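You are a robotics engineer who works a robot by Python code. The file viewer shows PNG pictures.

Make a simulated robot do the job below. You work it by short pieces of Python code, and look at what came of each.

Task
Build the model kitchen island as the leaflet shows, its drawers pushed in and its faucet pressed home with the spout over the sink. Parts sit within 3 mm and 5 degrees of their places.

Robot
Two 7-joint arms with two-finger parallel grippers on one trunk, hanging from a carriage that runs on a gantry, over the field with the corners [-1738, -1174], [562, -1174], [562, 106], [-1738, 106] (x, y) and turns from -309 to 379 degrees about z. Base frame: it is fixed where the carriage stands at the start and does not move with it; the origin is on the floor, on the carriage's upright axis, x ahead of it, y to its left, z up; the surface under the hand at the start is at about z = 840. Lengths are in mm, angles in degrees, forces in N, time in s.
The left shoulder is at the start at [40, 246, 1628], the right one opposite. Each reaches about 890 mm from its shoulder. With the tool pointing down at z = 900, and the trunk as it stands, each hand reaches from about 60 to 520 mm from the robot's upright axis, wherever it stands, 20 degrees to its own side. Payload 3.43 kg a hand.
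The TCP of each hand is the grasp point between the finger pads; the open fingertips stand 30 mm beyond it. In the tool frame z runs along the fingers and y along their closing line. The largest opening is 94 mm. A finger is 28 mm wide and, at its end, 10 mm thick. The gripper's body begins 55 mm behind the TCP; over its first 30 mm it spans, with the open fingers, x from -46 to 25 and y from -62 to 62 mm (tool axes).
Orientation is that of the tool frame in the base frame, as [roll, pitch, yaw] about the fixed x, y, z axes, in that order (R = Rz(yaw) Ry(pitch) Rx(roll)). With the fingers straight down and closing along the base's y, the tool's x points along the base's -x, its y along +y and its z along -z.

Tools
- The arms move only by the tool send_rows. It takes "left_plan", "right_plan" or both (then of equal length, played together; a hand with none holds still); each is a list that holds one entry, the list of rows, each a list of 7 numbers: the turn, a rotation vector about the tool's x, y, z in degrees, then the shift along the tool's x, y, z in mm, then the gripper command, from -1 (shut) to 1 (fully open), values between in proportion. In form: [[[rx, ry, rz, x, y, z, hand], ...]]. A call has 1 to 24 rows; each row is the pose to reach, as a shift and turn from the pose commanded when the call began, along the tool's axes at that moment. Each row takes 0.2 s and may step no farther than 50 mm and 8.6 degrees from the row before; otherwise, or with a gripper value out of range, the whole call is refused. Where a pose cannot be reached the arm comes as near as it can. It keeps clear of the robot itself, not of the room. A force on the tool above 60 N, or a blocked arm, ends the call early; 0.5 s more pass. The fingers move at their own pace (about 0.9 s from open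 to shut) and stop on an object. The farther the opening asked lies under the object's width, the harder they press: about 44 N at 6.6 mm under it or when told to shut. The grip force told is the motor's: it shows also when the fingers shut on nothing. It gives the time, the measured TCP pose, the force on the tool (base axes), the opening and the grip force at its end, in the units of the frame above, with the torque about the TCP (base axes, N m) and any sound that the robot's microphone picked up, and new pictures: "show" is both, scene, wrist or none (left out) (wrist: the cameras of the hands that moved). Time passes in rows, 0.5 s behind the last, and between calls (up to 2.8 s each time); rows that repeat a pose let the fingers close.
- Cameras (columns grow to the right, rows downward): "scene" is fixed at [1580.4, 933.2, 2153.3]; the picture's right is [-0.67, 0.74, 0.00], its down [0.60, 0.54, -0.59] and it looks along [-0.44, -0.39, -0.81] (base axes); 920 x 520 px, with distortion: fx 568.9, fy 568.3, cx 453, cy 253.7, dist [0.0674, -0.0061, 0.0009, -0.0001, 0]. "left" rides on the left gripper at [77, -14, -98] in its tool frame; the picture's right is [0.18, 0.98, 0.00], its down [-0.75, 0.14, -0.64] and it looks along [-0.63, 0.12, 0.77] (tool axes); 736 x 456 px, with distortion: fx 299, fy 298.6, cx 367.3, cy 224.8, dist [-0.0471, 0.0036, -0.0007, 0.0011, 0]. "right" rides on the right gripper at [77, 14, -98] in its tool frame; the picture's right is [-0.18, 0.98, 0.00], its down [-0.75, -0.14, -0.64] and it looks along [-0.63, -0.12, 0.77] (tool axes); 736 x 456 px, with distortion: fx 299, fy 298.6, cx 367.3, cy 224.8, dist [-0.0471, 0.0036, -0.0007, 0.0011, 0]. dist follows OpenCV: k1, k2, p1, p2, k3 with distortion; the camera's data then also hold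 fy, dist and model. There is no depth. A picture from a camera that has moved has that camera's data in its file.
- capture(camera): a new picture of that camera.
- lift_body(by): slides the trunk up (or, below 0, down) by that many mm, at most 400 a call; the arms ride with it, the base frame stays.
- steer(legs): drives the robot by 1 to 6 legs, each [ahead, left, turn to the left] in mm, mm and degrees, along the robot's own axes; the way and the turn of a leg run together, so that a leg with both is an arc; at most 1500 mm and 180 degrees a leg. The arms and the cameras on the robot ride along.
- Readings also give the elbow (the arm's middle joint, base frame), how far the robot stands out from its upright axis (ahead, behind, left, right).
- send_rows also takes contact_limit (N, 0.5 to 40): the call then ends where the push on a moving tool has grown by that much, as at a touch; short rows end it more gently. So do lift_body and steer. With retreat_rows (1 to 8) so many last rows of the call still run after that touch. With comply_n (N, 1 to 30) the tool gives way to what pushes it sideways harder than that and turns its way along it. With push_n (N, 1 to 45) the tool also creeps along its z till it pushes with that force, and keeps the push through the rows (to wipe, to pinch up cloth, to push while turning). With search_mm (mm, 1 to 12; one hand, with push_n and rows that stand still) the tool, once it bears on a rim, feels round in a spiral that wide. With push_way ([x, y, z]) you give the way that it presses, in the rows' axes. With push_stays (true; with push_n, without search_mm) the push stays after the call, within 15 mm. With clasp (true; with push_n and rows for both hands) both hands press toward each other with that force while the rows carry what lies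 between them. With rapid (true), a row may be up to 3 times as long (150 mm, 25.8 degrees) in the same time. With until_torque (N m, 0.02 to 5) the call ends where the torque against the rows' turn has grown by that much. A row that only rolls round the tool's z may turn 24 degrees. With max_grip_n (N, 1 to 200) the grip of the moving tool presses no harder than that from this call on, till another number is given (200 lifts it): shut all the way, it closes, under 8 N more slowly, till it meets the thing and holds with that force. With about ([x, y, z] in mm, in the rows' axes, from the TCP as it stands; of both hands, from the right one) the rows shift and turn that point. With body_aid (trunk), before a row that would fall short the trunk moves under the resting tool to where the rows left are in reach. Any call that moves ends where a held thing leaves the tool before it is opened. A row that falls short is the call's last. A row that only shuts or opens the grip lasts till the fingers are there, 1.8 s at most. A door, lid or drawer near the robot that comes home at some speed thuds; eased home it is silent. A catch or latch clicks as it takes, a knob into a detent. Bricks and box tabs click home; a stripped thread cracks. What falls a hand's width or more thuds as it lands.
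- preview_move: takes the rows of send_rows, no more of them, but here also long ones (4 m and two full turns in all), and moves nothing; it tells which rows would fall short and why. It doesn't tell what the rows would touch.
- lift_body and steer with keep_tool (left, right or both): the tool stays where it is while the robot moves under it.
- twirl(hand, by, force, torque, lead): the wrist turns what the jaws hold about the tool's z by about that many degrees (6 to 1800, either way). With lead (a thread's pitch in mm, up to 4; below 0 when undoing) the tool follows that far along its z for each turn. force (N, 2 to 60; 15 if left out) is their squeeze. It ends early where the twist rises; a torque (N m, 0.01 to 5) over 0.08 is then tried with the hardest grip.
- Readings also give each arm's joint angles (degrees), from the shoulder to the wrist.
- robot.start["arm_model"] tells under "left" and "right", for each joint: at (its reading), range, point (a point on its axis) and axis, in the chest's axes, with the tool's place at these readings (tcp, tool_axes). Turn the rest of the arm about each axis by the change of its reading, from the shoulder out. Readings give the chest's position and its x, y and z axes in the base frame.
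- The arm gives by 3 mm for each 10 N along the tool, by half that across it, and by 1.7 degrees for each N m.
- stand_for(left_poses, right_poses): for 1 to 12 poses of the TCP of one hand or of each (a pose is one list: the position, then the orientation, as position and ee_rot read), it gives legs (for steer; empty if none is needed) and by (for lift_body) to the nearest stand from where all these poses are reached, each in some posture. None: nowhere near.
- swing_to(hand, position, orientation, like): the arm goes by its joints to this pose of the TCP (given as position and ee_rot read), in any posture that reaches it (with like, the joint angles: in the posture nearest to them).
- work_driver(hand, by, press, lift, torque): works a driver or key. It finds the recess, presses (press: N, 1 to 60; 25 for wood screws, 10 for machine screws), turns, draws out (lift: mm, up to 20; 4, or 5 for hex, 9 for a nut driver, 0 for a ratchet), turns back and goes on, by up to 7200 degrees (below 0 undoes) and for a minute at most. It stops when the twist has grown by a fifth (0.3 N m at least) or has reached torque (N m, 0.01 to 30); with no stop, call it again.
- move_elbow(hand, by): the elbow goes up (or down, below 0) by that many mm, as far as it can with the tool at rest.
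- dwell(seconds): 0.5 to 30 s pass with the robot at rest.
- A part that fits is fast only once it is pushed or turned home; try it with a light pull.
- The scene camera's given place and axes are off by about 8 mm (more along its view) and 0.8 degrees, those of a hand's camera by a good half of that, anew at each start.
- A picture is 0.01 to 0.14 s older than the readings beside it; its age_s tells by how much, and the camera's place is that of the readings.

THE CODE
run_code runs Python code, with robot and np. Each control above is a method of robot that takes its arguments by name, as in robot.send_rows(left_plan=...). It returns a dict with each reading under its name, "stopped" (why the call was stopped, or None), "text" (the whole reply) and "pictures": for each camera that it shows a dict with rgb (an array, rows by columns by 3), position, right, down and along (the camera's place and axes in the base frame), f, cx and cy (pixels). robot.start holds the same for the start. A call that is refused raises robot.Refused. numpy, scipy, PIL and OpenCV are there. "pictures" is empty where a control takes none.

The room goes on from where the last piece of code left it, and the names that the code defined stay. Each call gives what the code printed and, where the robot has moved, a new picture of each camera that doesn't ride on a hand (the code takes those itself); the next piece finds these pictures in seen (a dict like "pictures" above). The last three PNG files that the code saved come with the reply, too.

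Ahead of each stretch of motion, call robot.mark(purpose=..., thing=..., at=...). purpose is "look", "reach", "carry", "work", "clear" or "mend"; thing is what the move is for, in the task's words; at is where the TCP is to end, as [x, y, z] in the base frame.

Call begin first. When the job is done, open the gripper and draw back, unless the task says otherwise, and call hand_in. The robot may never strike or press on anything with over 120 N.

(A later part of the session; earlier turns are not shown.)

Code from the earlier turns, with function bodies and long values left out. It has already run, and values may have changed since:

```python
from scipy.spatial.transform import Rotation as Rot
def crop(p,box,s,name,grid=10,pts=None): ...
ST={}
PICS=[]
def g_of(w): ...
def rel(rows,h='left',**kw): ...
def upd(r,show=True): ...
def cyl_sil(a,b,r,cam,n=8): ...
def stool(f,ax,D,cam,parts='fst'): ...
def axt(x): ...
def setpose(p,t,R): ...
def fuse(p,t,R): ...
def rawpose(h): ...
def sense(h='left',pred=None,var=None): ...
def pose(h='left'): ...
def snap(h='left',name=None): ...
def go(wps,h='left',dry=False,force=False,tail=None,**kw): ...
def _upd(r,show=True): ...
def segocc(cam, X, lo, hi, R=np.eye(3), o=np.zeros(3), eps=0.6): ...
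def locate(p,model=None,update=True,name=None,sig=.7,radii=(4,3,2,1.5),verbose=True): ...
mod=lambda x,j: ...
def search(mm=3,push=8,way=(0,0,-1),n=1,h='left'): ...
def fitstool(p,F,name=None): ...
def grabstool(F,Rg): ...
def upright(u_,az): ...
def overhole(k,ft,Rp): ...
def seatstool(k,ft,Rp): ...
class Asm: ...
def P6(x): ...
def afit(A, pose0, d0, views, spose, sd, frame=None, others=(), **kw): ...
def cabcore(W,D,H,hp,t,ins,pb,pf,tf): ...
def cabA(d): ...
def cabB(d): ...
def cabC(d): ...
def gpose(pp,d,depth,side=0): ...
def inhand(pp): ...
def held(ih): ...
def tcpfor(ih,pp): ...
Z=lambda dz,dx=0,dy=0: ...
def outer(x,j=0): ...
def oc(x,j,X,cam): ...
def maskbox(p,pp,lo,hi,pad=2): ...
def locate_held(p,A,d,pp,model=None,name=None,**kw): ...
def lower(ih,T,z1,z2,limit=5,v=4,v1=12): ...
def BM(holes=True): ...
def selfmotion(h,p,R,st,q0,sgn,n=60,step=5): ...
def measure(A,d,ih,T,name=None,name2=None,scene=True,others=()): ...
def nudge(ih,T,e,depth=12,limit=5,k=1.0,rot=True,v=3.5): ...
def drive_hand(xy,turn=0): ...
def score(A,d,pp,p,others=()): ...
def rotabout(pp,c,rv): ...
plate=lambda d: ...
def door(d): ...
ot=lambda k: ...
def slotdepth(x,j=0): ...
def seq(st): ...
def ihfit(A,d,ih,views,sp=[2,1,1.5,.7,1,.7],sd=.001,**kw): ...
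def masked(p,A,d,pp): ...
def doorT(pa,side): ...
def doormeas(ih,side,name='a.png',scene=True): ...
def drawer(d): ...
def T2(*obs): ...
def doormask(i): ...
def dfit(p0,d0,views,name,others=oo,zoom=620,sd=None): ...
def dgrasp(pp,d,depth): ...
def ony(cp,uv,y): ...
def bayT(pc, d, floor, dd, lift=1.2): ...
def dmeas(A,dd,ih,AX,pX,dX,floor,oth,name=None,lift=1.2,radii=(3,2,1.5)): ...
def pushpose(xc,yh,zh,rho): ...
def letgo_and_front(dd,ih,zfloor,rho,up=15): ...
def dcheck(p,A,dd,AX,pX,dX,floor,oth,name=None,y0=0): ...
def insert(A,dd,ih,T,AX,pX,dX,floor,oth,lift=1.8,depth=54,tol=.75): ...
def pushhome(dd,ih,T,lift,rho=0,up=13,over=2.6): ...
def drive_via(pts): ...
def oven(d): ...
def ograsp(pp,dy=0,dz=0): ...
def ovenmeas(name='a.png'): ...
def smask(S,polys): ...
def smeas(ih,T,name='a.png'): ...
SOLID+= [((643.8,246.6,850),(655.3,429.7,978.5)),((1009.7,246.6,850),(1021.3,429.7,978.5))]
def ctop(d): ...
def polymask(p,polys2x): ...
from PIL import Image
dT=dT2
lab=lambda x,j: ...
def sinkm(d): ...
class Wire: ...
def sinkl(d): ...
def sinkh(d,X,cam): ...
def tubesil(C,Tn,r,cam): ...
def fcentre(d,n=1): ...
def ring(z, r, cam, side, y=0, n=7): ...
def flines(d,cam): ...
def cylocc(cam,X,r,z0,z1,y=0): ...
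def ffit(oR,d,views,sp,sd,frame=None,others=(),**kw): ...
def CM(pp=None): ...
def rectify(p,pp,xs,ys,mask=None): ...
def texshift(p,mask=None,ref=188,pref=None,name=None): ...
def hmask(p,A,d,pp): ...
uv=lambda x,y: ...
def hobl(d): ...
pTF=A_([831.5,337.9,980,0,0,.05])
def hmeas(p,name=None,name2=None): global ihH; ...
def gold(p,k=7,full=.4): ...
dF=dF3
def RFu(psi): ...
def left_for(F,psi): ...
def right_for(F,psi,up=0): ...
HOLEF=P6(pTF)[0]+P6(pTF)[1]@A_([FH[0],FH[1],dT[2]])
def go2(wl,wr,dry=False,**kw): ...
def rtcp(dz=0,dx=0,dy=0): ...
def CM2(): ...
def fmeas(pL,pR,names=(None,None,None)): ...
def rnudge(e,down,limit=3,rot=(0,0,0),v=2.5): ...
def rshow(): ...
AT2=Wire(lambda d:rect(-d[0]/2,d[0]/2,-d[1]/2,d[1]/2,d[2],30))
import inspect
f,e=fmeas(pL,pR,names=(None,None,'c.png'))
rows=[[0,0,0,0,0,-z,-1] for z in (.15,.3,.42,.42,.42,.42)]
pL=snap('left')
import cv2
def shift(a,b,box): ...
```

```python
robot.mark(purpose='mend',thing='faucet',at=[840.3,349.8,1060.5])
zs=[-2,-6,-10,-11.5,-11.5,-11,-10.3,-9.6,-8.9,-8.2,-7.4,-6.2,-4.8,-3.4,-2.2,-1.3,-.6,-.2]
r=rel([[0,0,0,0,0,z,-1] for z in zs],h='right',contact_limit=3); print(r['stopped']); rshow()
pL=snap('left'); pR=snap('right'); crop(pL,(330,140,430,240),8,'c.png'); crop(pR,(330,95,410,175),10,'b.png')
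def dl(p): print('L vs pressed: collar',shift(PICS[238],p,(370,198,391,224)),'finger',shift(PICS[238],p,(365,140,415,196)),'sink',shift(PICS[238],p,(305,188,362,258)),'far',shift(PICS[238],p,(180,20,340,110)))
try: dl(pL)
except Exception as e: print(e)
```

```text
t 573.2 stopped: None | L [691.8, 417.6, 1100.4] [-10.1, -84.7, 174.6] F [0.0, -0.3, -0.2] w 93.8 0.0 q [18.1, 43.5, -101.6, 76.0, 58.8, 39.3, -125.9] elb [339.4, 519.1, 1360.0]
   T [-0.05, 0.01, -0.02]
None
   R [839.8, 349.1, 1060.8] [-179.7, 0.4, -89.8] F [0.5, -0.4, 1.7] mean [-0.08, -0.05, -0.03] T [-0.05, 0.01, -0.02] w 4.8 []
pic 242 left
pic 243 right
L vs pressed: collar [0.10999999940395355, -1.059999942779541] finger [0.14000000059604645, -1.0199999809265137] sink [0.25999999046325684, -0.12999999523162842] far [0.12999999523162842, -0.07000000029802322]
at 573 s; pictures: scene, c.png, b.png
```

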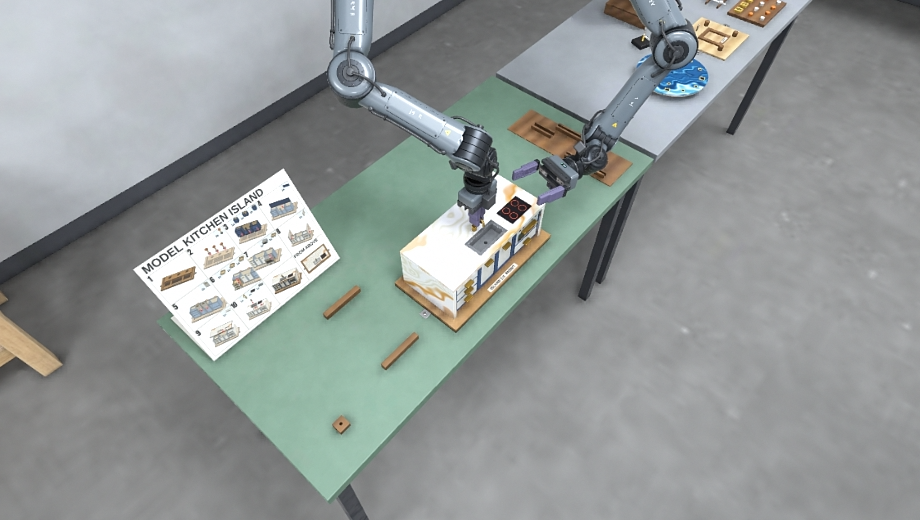

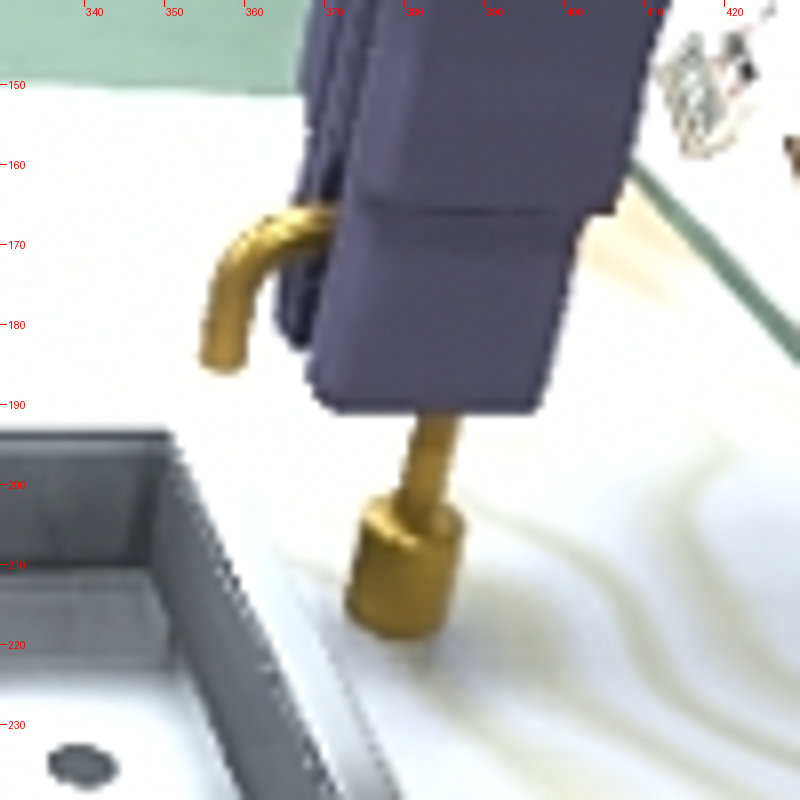

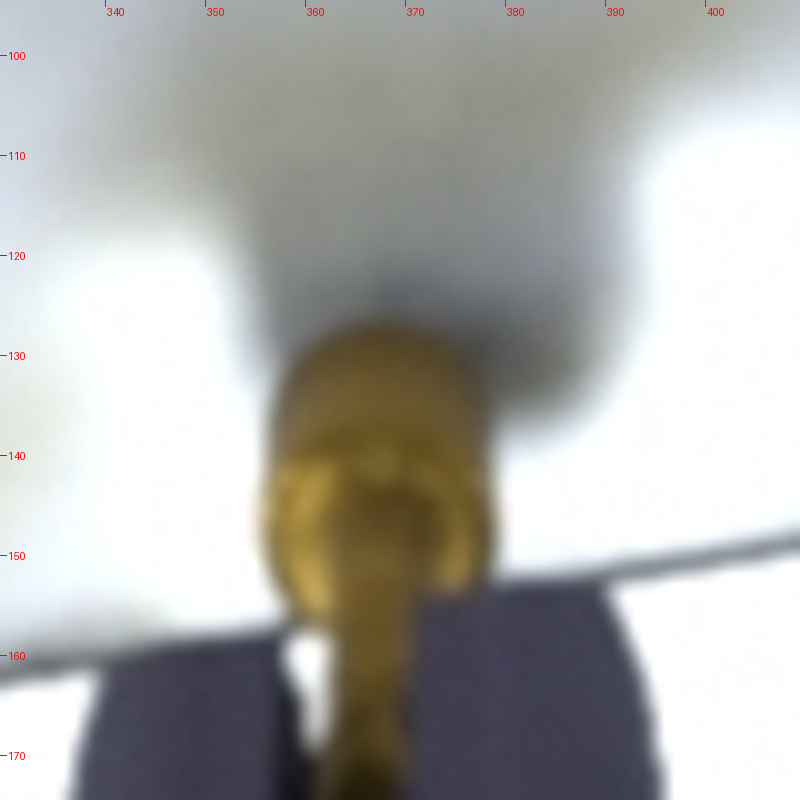

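```python
robot.mark(purpose='work',thing='faucet',at=[840,349.8,1059.8])
log=[]; tot=0
def heard(r): return [l for l in r['text'].split('\n') if 'heard' in l]
for k in range(10):
    d=.6 if k<4 else .9
    r=robot.send_rows(right_plan=[[[0,0,0,0,0,d/2,-1],[0,0,0,0,0,d,-1],[0,0,0,0,0,d,-1]]]); upd(r); tot+=d
    print('tot',round(tot,2)); rshow(); p=snap('left'); dl(p)
    if heard(r) or ST['right_contact_force'][2]>26: break
```

```text
t 573.9 stopped: None | L [691.9, 417.3, 1100.3] [-10.0, -84.9, 174.5] F [0.3, 0.0, -0.2] w 93.8 0.1 q [18.1, 43.5, -101.6, 76.0, 58.8, 39.3, -125.9] elb [339.4, 519.1, 1360.0]
    heard : snap
tot 0.6
   R [840.7, 350.6, 1060.2] [-179.7, 0.3, -89.7] F [1.0, -1.6, 0.4] mean [-0.08, -0.05, -0.03] T [-0.01, 0.03, 0.05] w 4.8 ['heard: snap']
pic 244 left
L vs pressed: collar [-0.20000000298023224, -0.3400000035762787] finger [-0.20999999344348907, -0.1899999976158142] sink [-0.2199999988079071, -0.10000000149011612] far [0.03999999910593033, -0.07000000029802322]
at 574 s; pictures: scene
```

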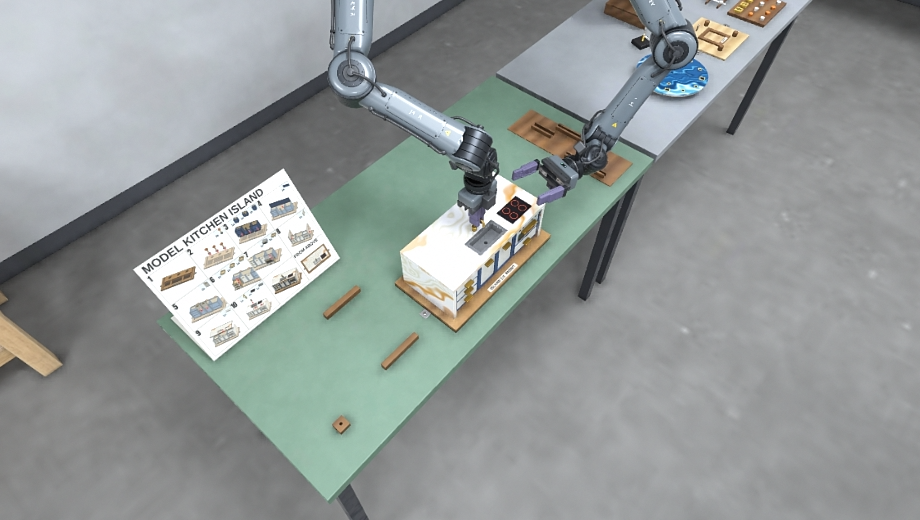

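```python
r=rel([[0,0,0,.1,0,1.0,-1],[0,0,0,.3,0,2.2,-1],[0,0,0,.3,0,2.2,-1]],h='right'); rshow(); p=snap('left'); dl(p)
if not heard(r):
    robot.mark(purpose='clear',thing='faucet',at=[840,350,1058])
    r=rel([[0,0,0,0,0,0,g_of(36)]],h='right'); rshow()
    pL=snap('left','a.png'); pR=snap('right','b.png'); crop(pL,(330,140,430,240),8,'c.png')
    print('collar',shift(PICS[238],pL,(370,204,391,224)),'sink',shift(PICS[238],pL,(305,200,362,258)),'far',shift(PICS[238],pL,(180,20,340,110)))
```

```text
t 574.6 stopped: None | L [692.0, 417.4, 1100.3] [-10.2, -84.7, 174.7] F [0.5, 0.4, 0.2] w 93.8 0.1 q [18.1, 43.5, -101.6, 76.0, 58.8, 39.4, -125.9] elb [339.4, 519.1, 1360.0]
   T [-0.11, 0.04, -0.02]
   R [840.7, 350.6, 1060.2] [-179.8, 0.3, -89.7] F [-0.6, -2.5, 5.9] mean [-0.08, -0.05, -0.03] T [-0.11, 0.04, -0.02] w 4.8 []
pic 245 left
L vs pressed: collar [-0.05000000074505806, -0.07999999821186066] finger [-0.10000000149011612, 0.05000000074505806] sink [-0.05000000074505806, 0.07999999821186066] far [0.10000000149011612, -0.03999999910593033]
t 575.8 stopped: None | L [691.8, 417.6, 1100.4] [-10.2, -84.7, 174.7] F [0.4, -0.7, 0.6] w 93.8 0.0 q [18.1, 43.5, -101.6, 76.0, 58.8, 39.3, -125.9] elb [339.4, 519.1, 1360.0]
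    left_mean force : [0.08, 0.0, 0.11]
   T [0.03, -0.03, 0.01]
   R [840.6, 350.6, 1060.2] [-179.9, 0.4, -89.8] F [0.4, -0.3, 0.1] mean [0.13, 0.13, -0.17] T [0.03, -0.03, 0.01] w 35.6 []
pic 246 left
pic 247 right
collar [-0.009999999776482582, -0.6200000047683716] sink [0.009999999776482582, -0.10000000149011612] far [0.14000000059604645, -0.09000000357627869]
at 576 s; pictures: scene, a.png, b.png, c.png
```

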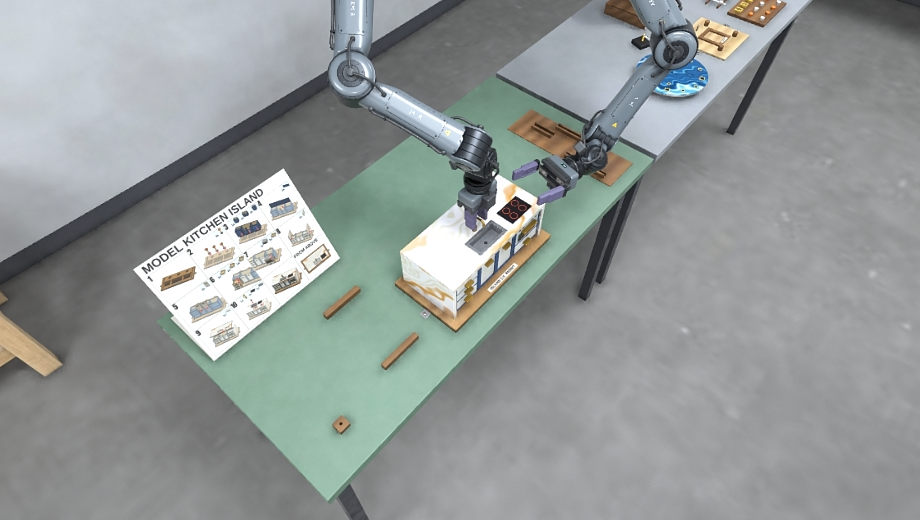

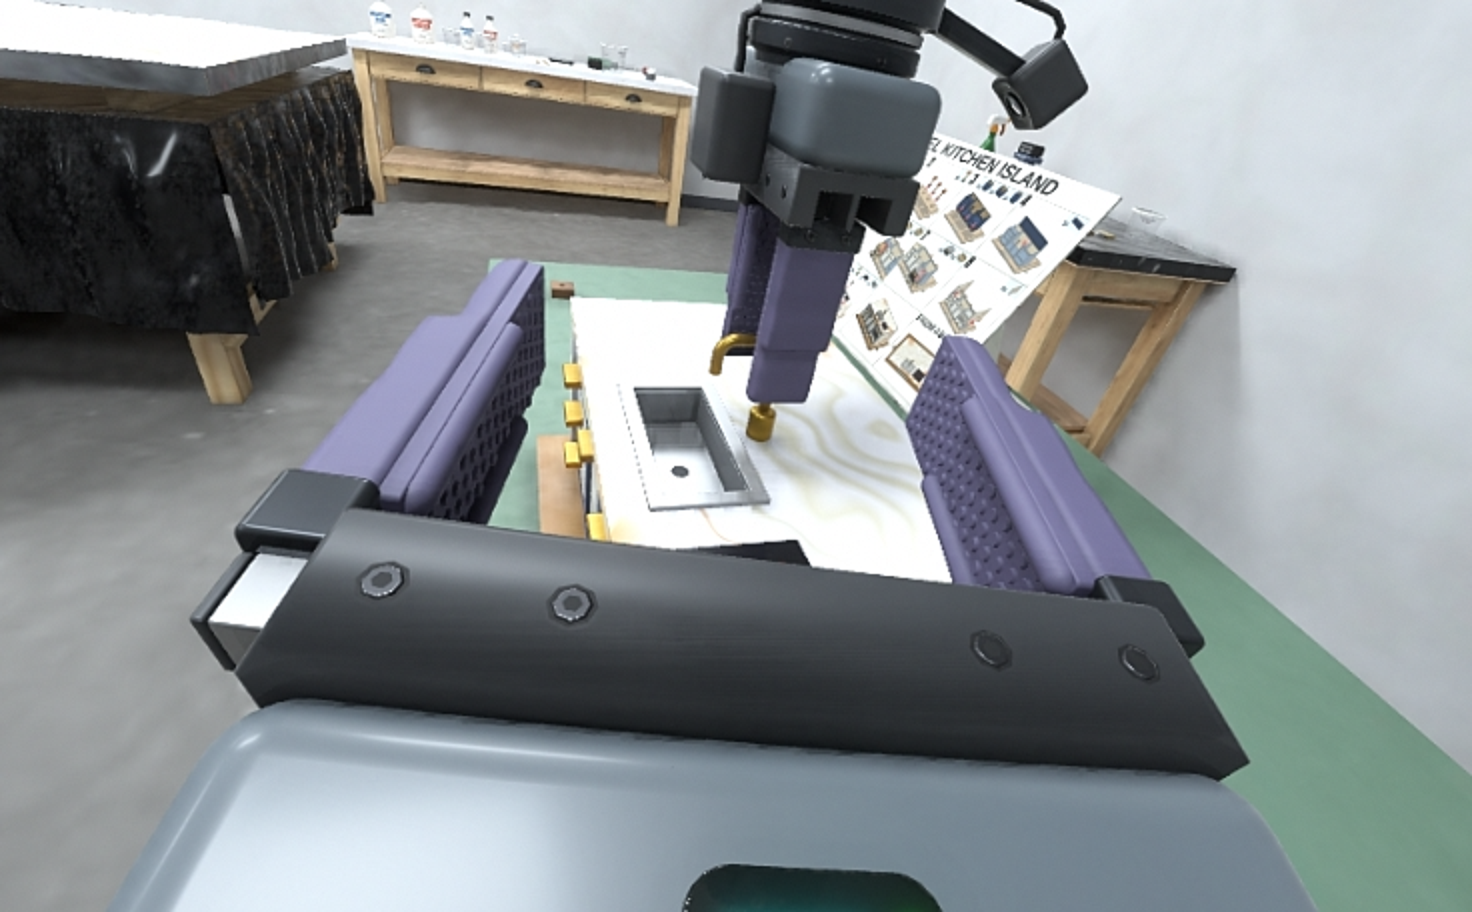

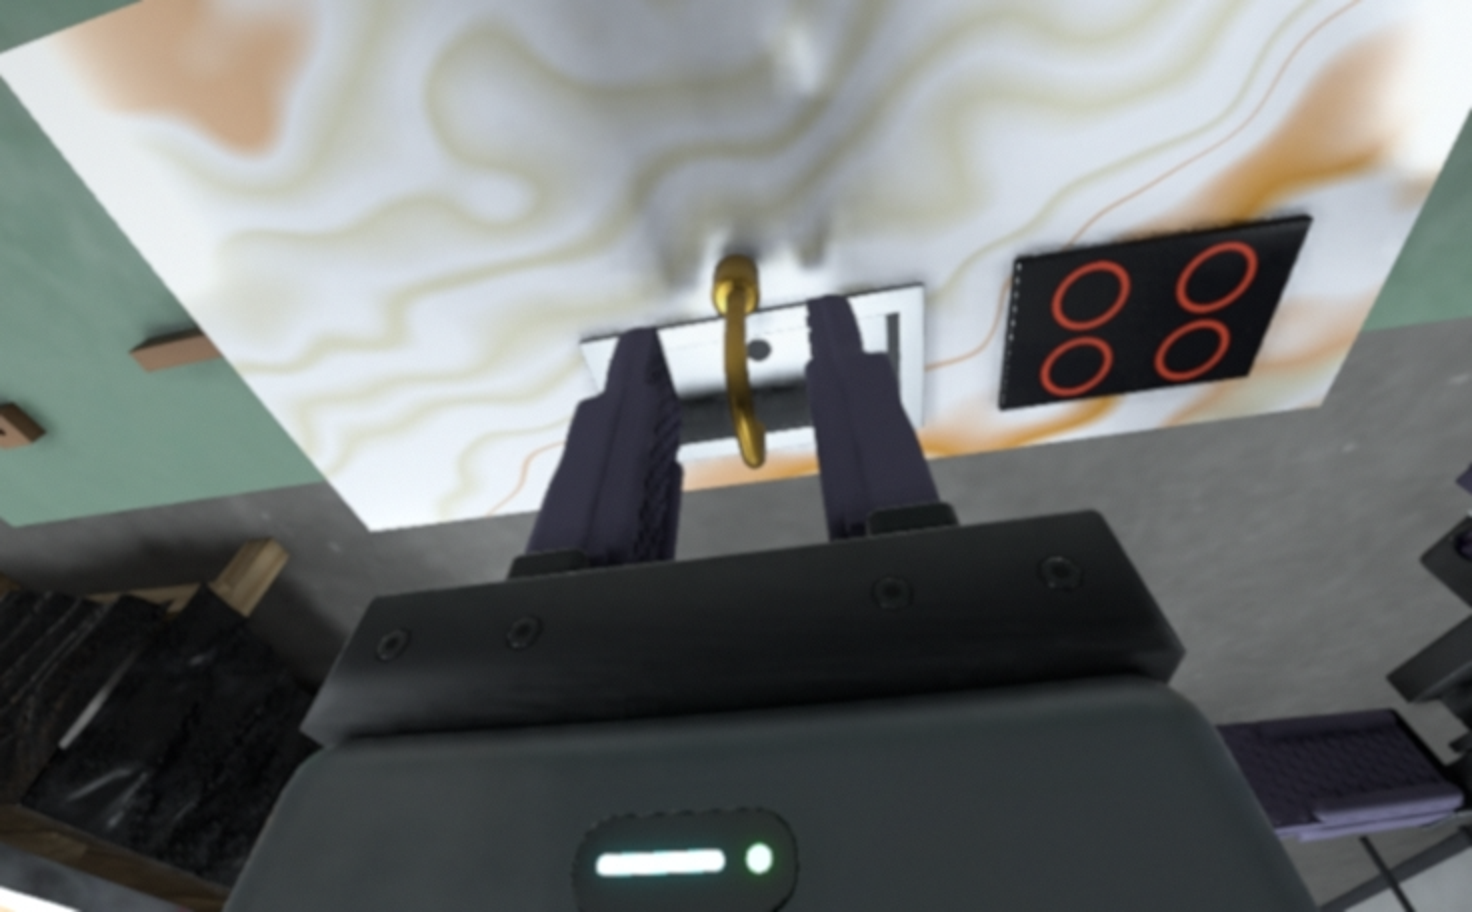

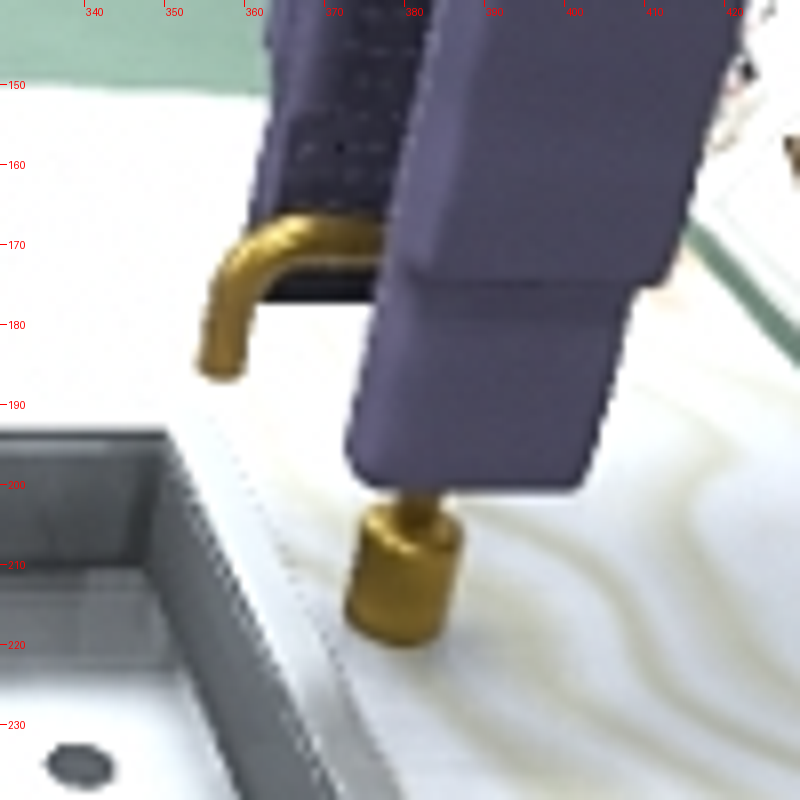

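```python
def gm(p):
    g=gold(p,k=5,full=.55); return g
def gshift(a,b,box):
    def m(p):
        x=p['rgb'].astype(np.float32); v=np.clip((x[...,0]-x[...,2])/(x[...,0]+x[...,2]+20),0,1); return cv2.GaussianBlur(v.astype(np.float32),(0,0),.7)
    A,B=m(a),m(b); T=A[box[1]:box[3],box[0]:box[2]]; W=np.array([[1,0,box[0]],[0,1,box[1]]],np.float32)
    cc,W=cv2.findTransformECC(T,B,W,cv2.MOTION_TRANSLATION,(3,100,1e-6),None,1); return [round(float(W[0,2]-box[0]),2),round(float(W[1,2]-box[1]),2)]
for i in (236,240,242,244,245,246): print(i,'collar',gshift(PICS[238],PICS[i],(369,205,392,225)),'spout',gshift(PICS[238],PICS[i],(350,178,362,192)))
```

```text
236 collar [0.3, -1.32] spout [0.42, -1.65]
240 collar [0.26, -0.99] spout [0.44, -1.31]
242 collar [0.17, -1.05] spout [0.33, -1.23]
244 collar [-0.23, -0.19] spout [-0.14, -0.39]
245 collar [-0.08, 0.04] spout [0.02, -0.08]
246 collar [0.0, -0.25] spout [0.16, -0.32]
at 576 s; pictures: none, as the robot has not moved
```

```python
robot.mark(purpose='clear',thing='faucet',at=[820,330,1190])
pr,Rr0=pose('right'); pl,Rl0=pose('left')
wr=[dict(p=pr+[0,0,55],g=g_of(55),v=25),dict(p=pr+[-20,-20,130],g=1,v=35)]
wl=[dict(p=pl+[-90,10,70],v=24)]
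r=go2(wl,wr); print(heard(r))
pL=snap('left','a.png'); pR=snap('right','b.png'); pS=snap('scene'); crop(pS,(380,160,570,345),6,'c.png')
```

```text
rows 7 every row is in reach
t 577.6 stopped: None | L [603.9, 427.7, 1169.0] [-10.3, -84.7, 174.7] F [0.3, -0.4, -0.3] w 93.8 0.1 q [18.4, 61.0, -107.5, 95.1, 61.6, 41.5, -130.7] elb [270.5, 555.1, 1434.2]
   left [ 604.   428.  1169.6] err [ 1.2 -0.2 -0.6] [  18.4   61.  -107.5   95.1   61.6   41.5 -130.7]
   right [ 820.7  329.  1186.3] err [ 0.4 -1.6 -3.7] [  75.3   10.9 -104.3  101.6  -76.2  -18.   132. ]
[]
pic 248 left
pic 249 right
pic 250 scene
at 578 s; pictures: scene, a.png, b.png, c.png
```

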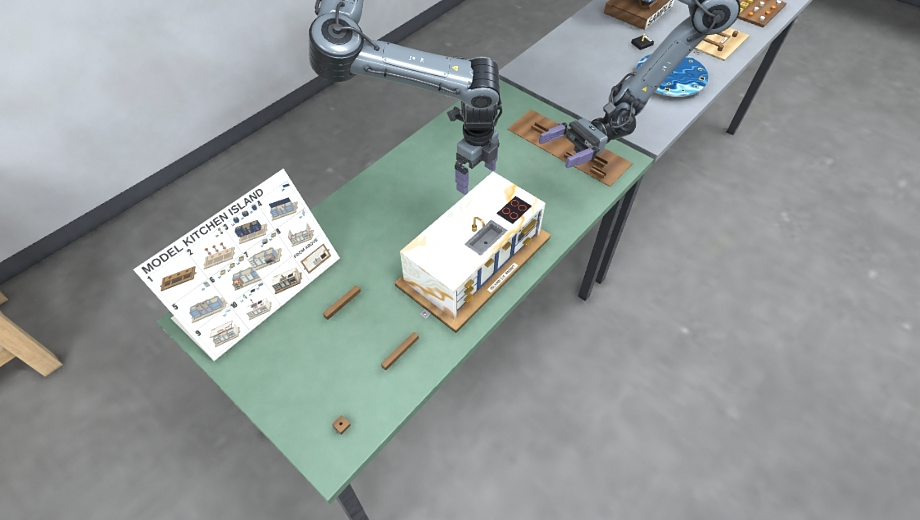

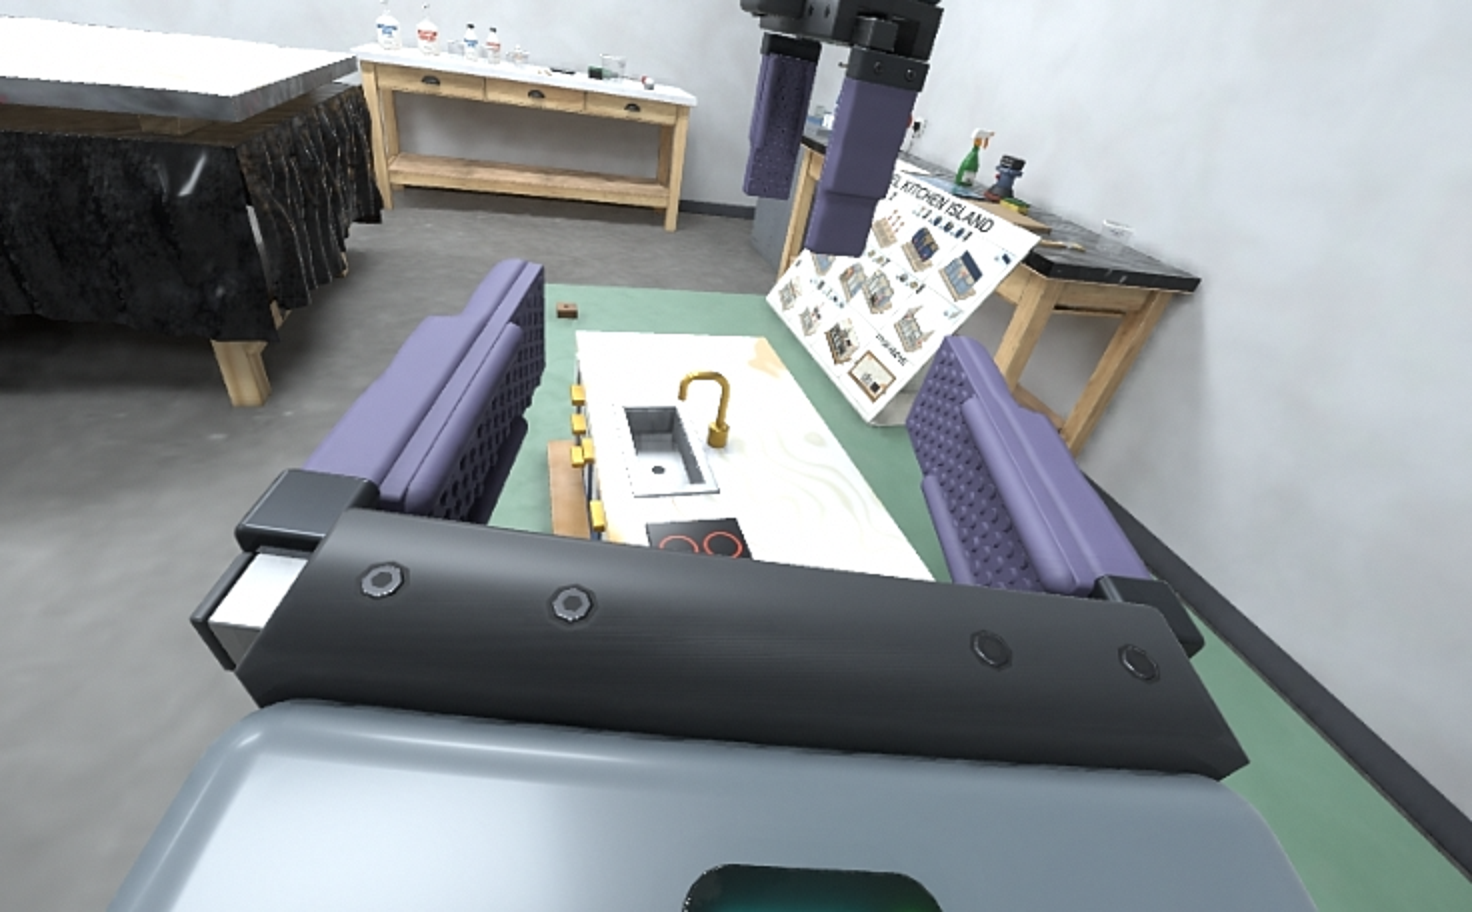

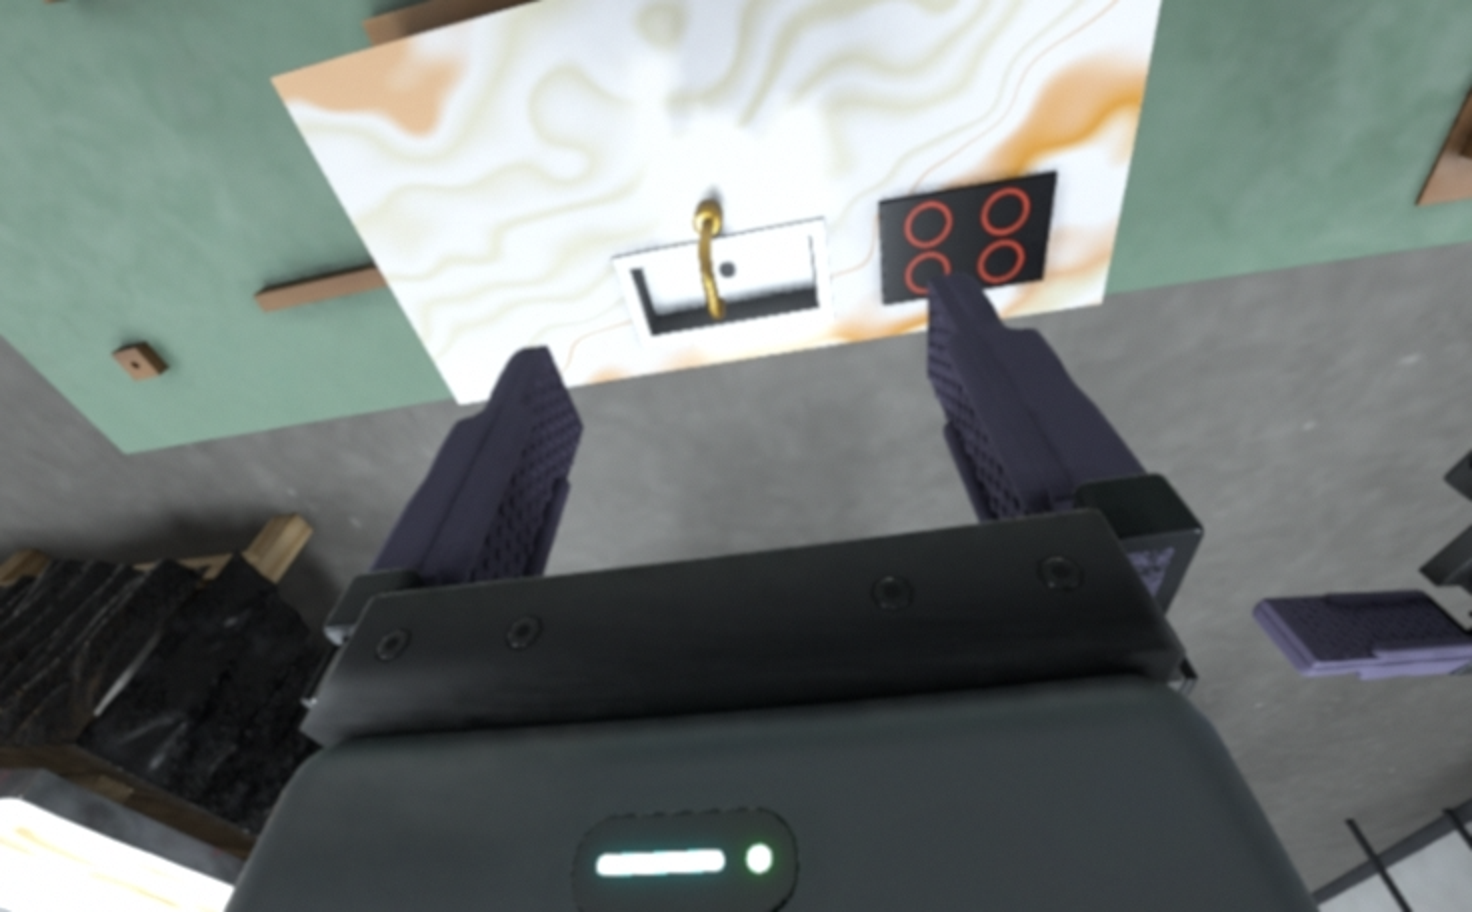

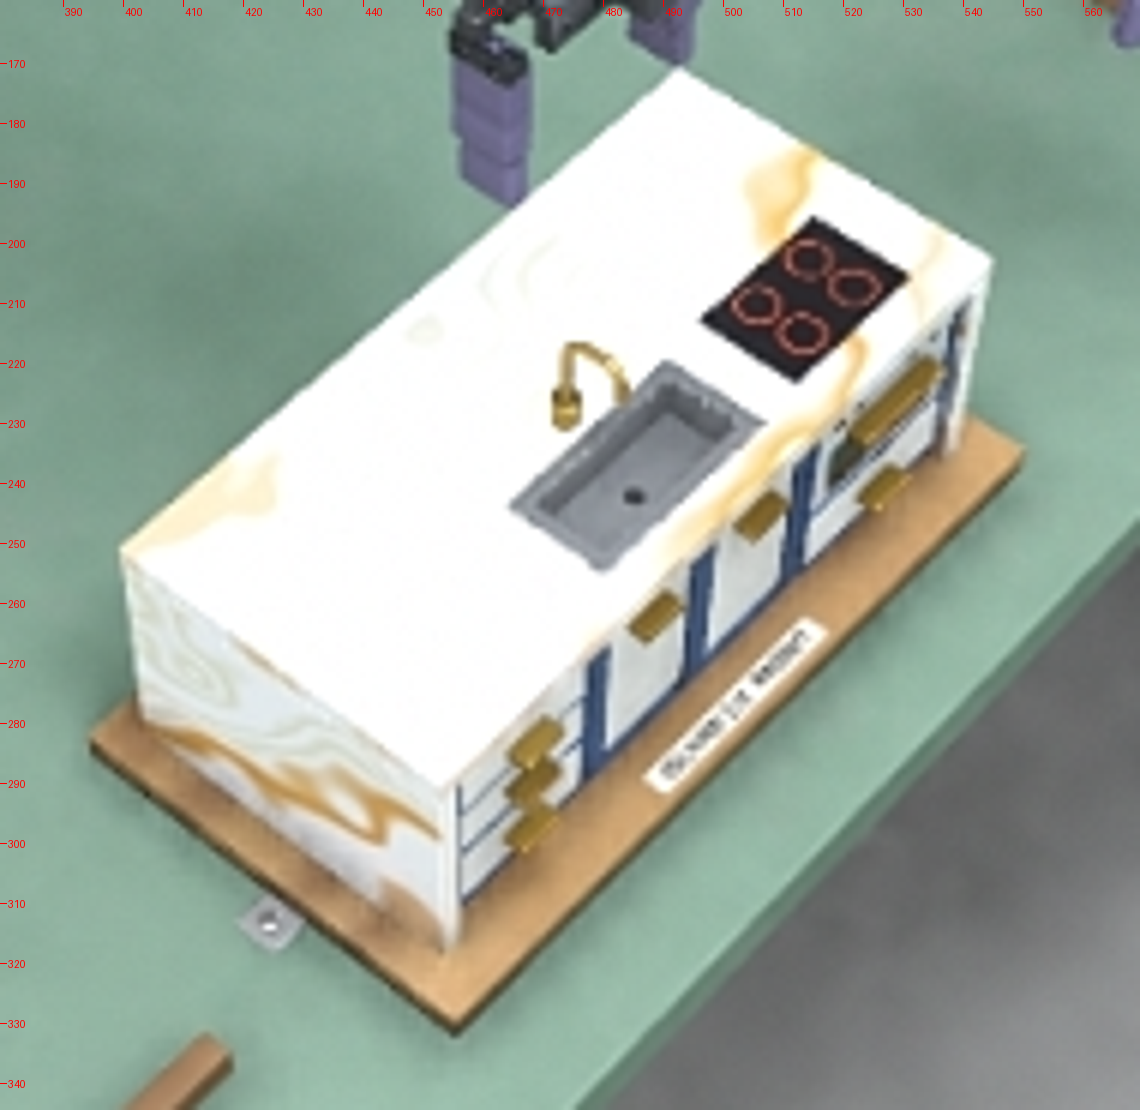

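```python
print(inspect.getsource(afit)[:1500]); print(pTF[0] if isinstance(pTF,tuple) else pTF)
# average several scene frames
ims=[robot.capture(camera='scene')['pictures']['scene']['rgb'].astype(float) for _ in range(8)]
pS2=dict(pS); pS2['rgb']=np.clip(np.mean(ims,0),0,255).astype(np.uint8)
try:
    res=afit(AT2,pTF,dT[:3],[pS2],[2,2,.001,.001,.001,.3],.001,radii=(1.5,1.2)); print(res[0][0], np.degrees(Rot.from_matrix(res[0][1]).as_rotvec()))
except Exception as e: print('err',e)
# best leaflet views
c=np.array([1250,0,960.])
best=[]
for i,p in enumerate(PICS):
    if p['cam']=='scene': continue
    d=c-np.array(p['position']); n=np.linalg.norm(d); a=np.degrees(np.arccos(d@np.array(p['along'])/n))
    if a<35: best.append((round(n),i,round(a)))
print(sorted(best)[:10])
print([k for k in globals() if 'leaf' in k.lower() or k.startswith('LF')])
import os; print(os.listdir('.'))
```

```text
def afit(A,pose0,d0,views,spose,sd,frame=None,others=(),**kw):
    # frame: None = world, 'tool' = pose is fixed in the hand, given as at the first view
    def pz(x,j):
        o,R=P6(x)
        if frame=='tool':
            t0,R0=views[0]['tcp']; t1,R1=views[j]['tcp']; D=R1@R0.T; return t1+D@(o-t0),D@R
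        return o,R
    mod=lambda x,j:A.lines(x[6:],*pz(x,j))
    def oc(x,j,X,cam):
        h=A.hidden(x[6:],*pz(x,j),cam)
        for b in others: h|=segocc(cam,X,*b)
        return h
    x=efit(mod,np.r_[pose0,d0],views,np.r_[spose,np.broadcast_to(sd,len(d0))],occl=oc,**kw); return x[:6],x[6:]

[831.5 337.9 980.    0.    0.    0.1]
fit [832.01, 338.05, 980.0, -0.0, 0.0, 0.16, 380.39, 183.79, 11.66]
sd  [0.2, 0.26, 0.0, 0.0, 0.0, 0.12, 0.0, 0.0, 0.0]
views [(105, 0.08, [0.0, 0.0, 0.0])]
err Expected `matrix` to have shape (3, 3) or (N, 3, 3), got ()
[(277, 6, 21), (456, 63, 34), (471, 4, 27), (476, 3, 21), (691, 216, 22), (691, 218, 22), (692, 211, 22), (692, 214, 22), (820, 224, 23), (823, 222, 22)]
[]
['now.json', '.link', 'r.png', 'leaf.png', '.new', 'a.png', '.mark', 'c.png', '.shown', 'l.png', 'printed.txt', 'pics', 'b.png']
at 578 s; pictures: none, as the robot has not moved
```

```python
Image.open('leaf.png').save('a.png')
keep=list(SOLID); SOLID[:]=[]
try:
    for p in (pL,pR): locate(p,CM2(),sig=1.5,radii=(4,2,1.5),update=False)
finally: SOLID[:]=keep
f0=(HOLEF.copy(),f[1])
ff,_=ffit(f0,dF,[gold(pL,k=5,full=.55),gold(pR,k=5,full=.55)],[1.5,1.5,1.5,3,3,5],[.3,.001,.3,.001,.3,.001,.001,.001,.001,.001],others=[],radii=(3,2,1.5),name='c.png',zoom=750)
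print((ff[0]-HOLEF).round(2), np.degrees(Rot.from_matrix(ff[1]).as_rotvec()).round(2))
crop(pL,(260,150,480,300),6,'b.png')
```

```text
fit [-4.5, 0.72, 1.52, -0.0, -0.37, 0.04]
sd  [0.66, 0.44, 0.66, 0.06, 0.08, 0.07]
views [(116, 0.2, [-0.0, 0.0, 0.0])]
fit [7.85, -0.99, -0.13, 0.03, 1.7, 0.2]
sd  [0.38, 0.26, 0.13, 0.06, 0.08, 0.07]
views [(128, 0.18, [0.0, -0.0, -0.0])]
fit [0.18, 0.32, 1.73, -0.25, -0.24, 0.64, 3.66, 9.92, 6.37, 15.65, 2.25, 55.5, 29.77, 13.28, 9.39, 37.86]
sd  [0.28, 0.2, 0.2, 0.36, 0.46, 0.56, 0.3, 0.0, 0.18, 0.0, 0.09, 0.0, 0.0, 0.0, 0.0, 0.0]
views [(86, 0.24, [0.0, -0.0, 0.0]), (43, 0.44, [-0.0, 0.0, 0.0])]
[0.2 0.3 1.7] [-0.2 -0.4  1. ]
at 578 s; pictures: a.png, c.png, b.png
```

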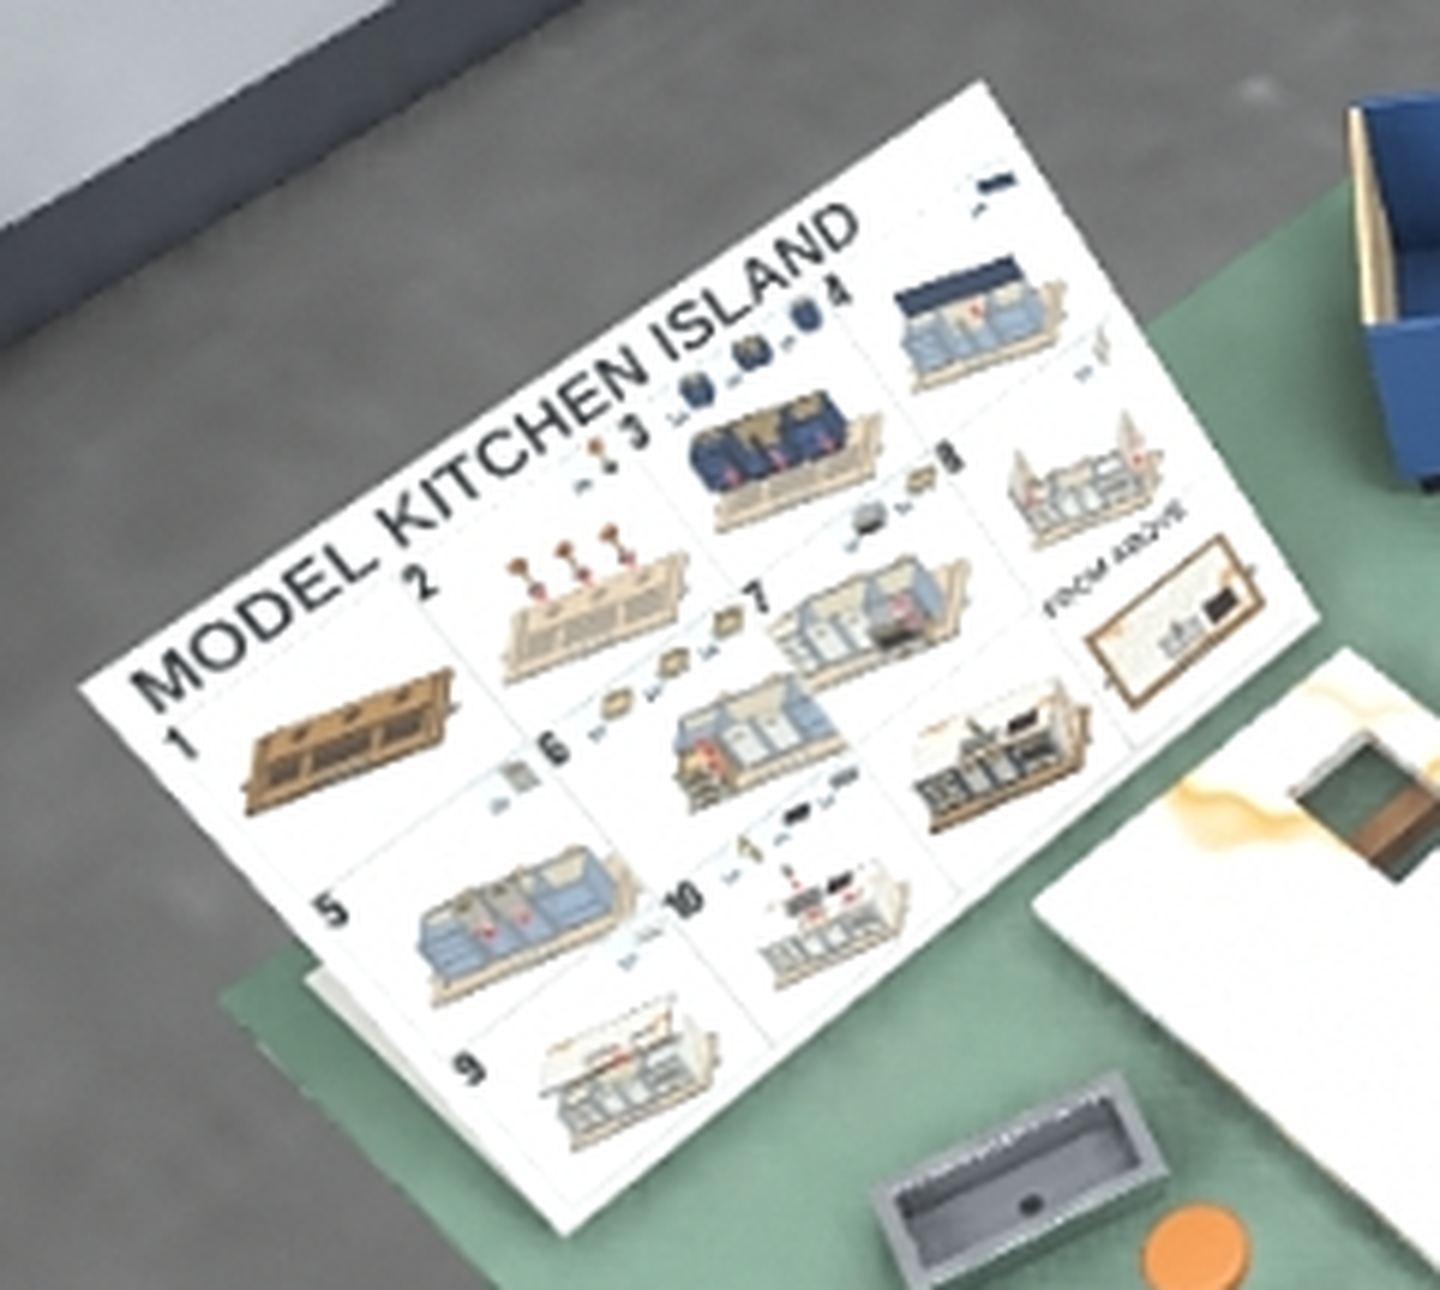

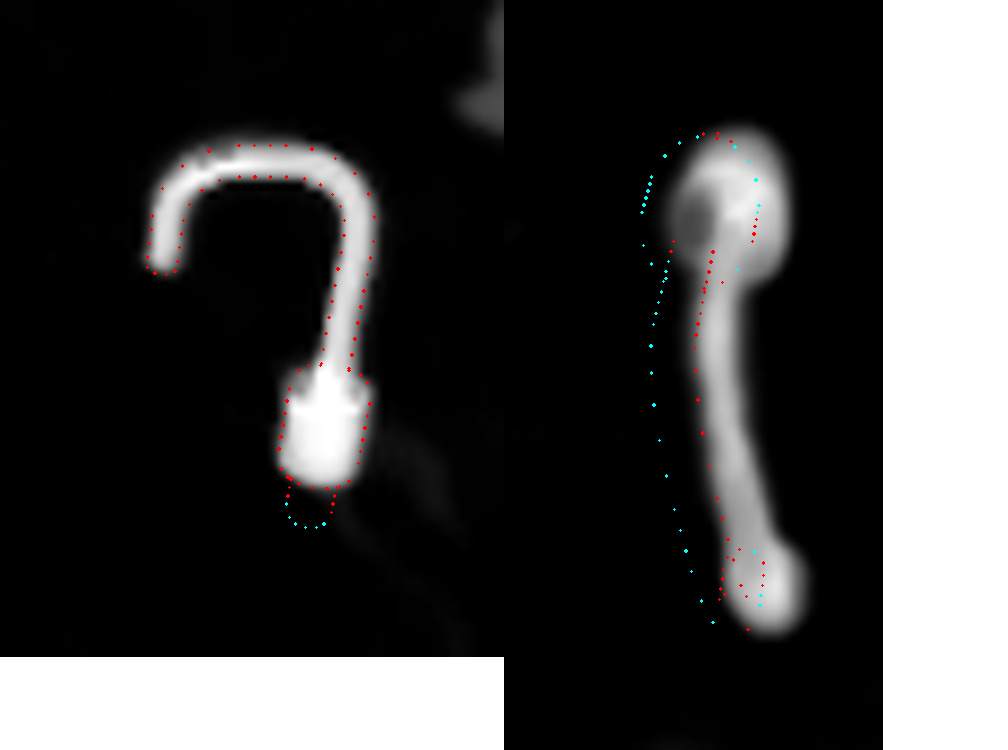

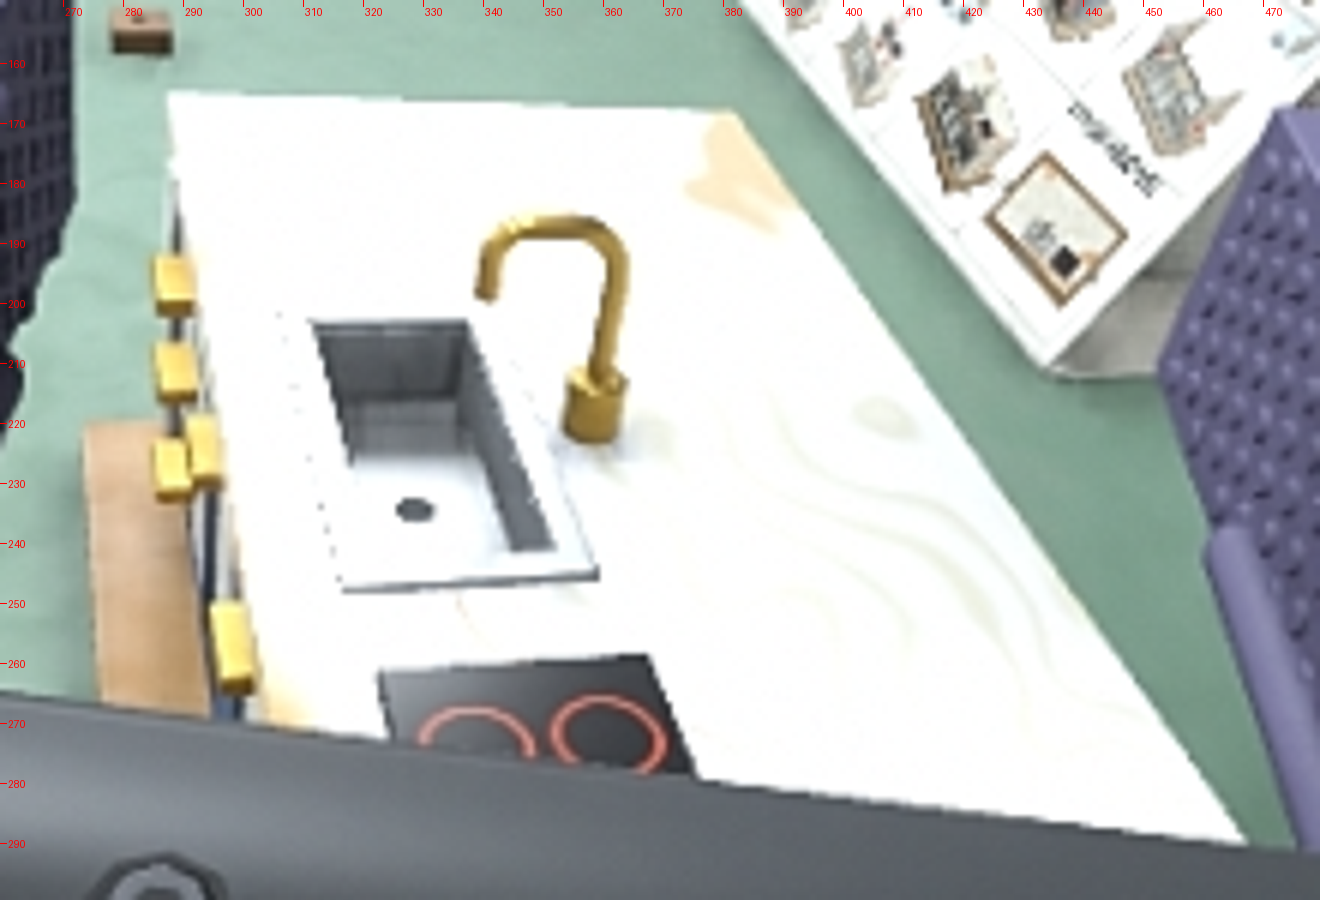

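```python
a,b=PICS[246],PICS[247]
tr,Rr_=b['tcp']; hand=[(tr+[-32,-16,-31],tr+[-16,16,60]),(tr+[16,-16,-31],tr+[32,16,60]),(tr+[-65,-30,55],tr+[65,48,200])]
keep=list(SOLID); SOLID[:]=hand
try:
    for p in (a,b): locate(p,CM2(),sig=1.2,radii=(3,2,1.5),update=False)
finally: SOLID[:]=keep
ff,_=ffit((HOLEF.copy(),f[1]),dF,[gold(a,k=5,full=.55),gold(b,k=5,full=.55)],[1.5,1.5,1.5,2,2,4],[.3,.001,.3,.001,.3,.001,.001,.001,.001,.001],others=hand[:2],radii=(3,2,1.5),name='c.png',zoom=750)
print((ff[0]-HOLEF).round(2), np.degrees(Rot.from_matrix(ff[1]).as_rotvec()).round(2))
```

```text
fit [-3.47, 1.6, 0.5, -0.01, -0.45, 0.05]
sd  [0.57, 0.35, 0.64, 0.06, 0.1, 0.08]
views [(90, 0.38, [-0.0, 0.0, 0.0])]
fit [-1.32, 0.64, -0.1, 0.02, 0.08, -0.04]
sd  [0.17, 0.14, 0.05, 0.05, 0.04, 0.04]
views [(99, 0.11, [-0.0, 0.0, -0.0])]
fit [0.64, -0.07, 1.97, -0.4, -0.25, -1.11, 3.48, 9.92, 6.29, 15.65, 2.34, 55.5, 29.77, 13.28, 9.39, 37.86]
sd  [0.1, 0.15, 0.17, 0.29, 0.19, 0.37, 0.19, 0.0, 0.08, 0.0, 0.06, 0.0, 0.0, 0.0, 0.0, 0.0]
views [(46, 0.23, [0.0, 0.0, 0.0]), (72, 0.42, [-0.0, -0.0, -0.0])]
[ 0.6 -0.1  2. ] [-0.3 -0.5 -0.7]
at 578 s; pictures: c.png
```

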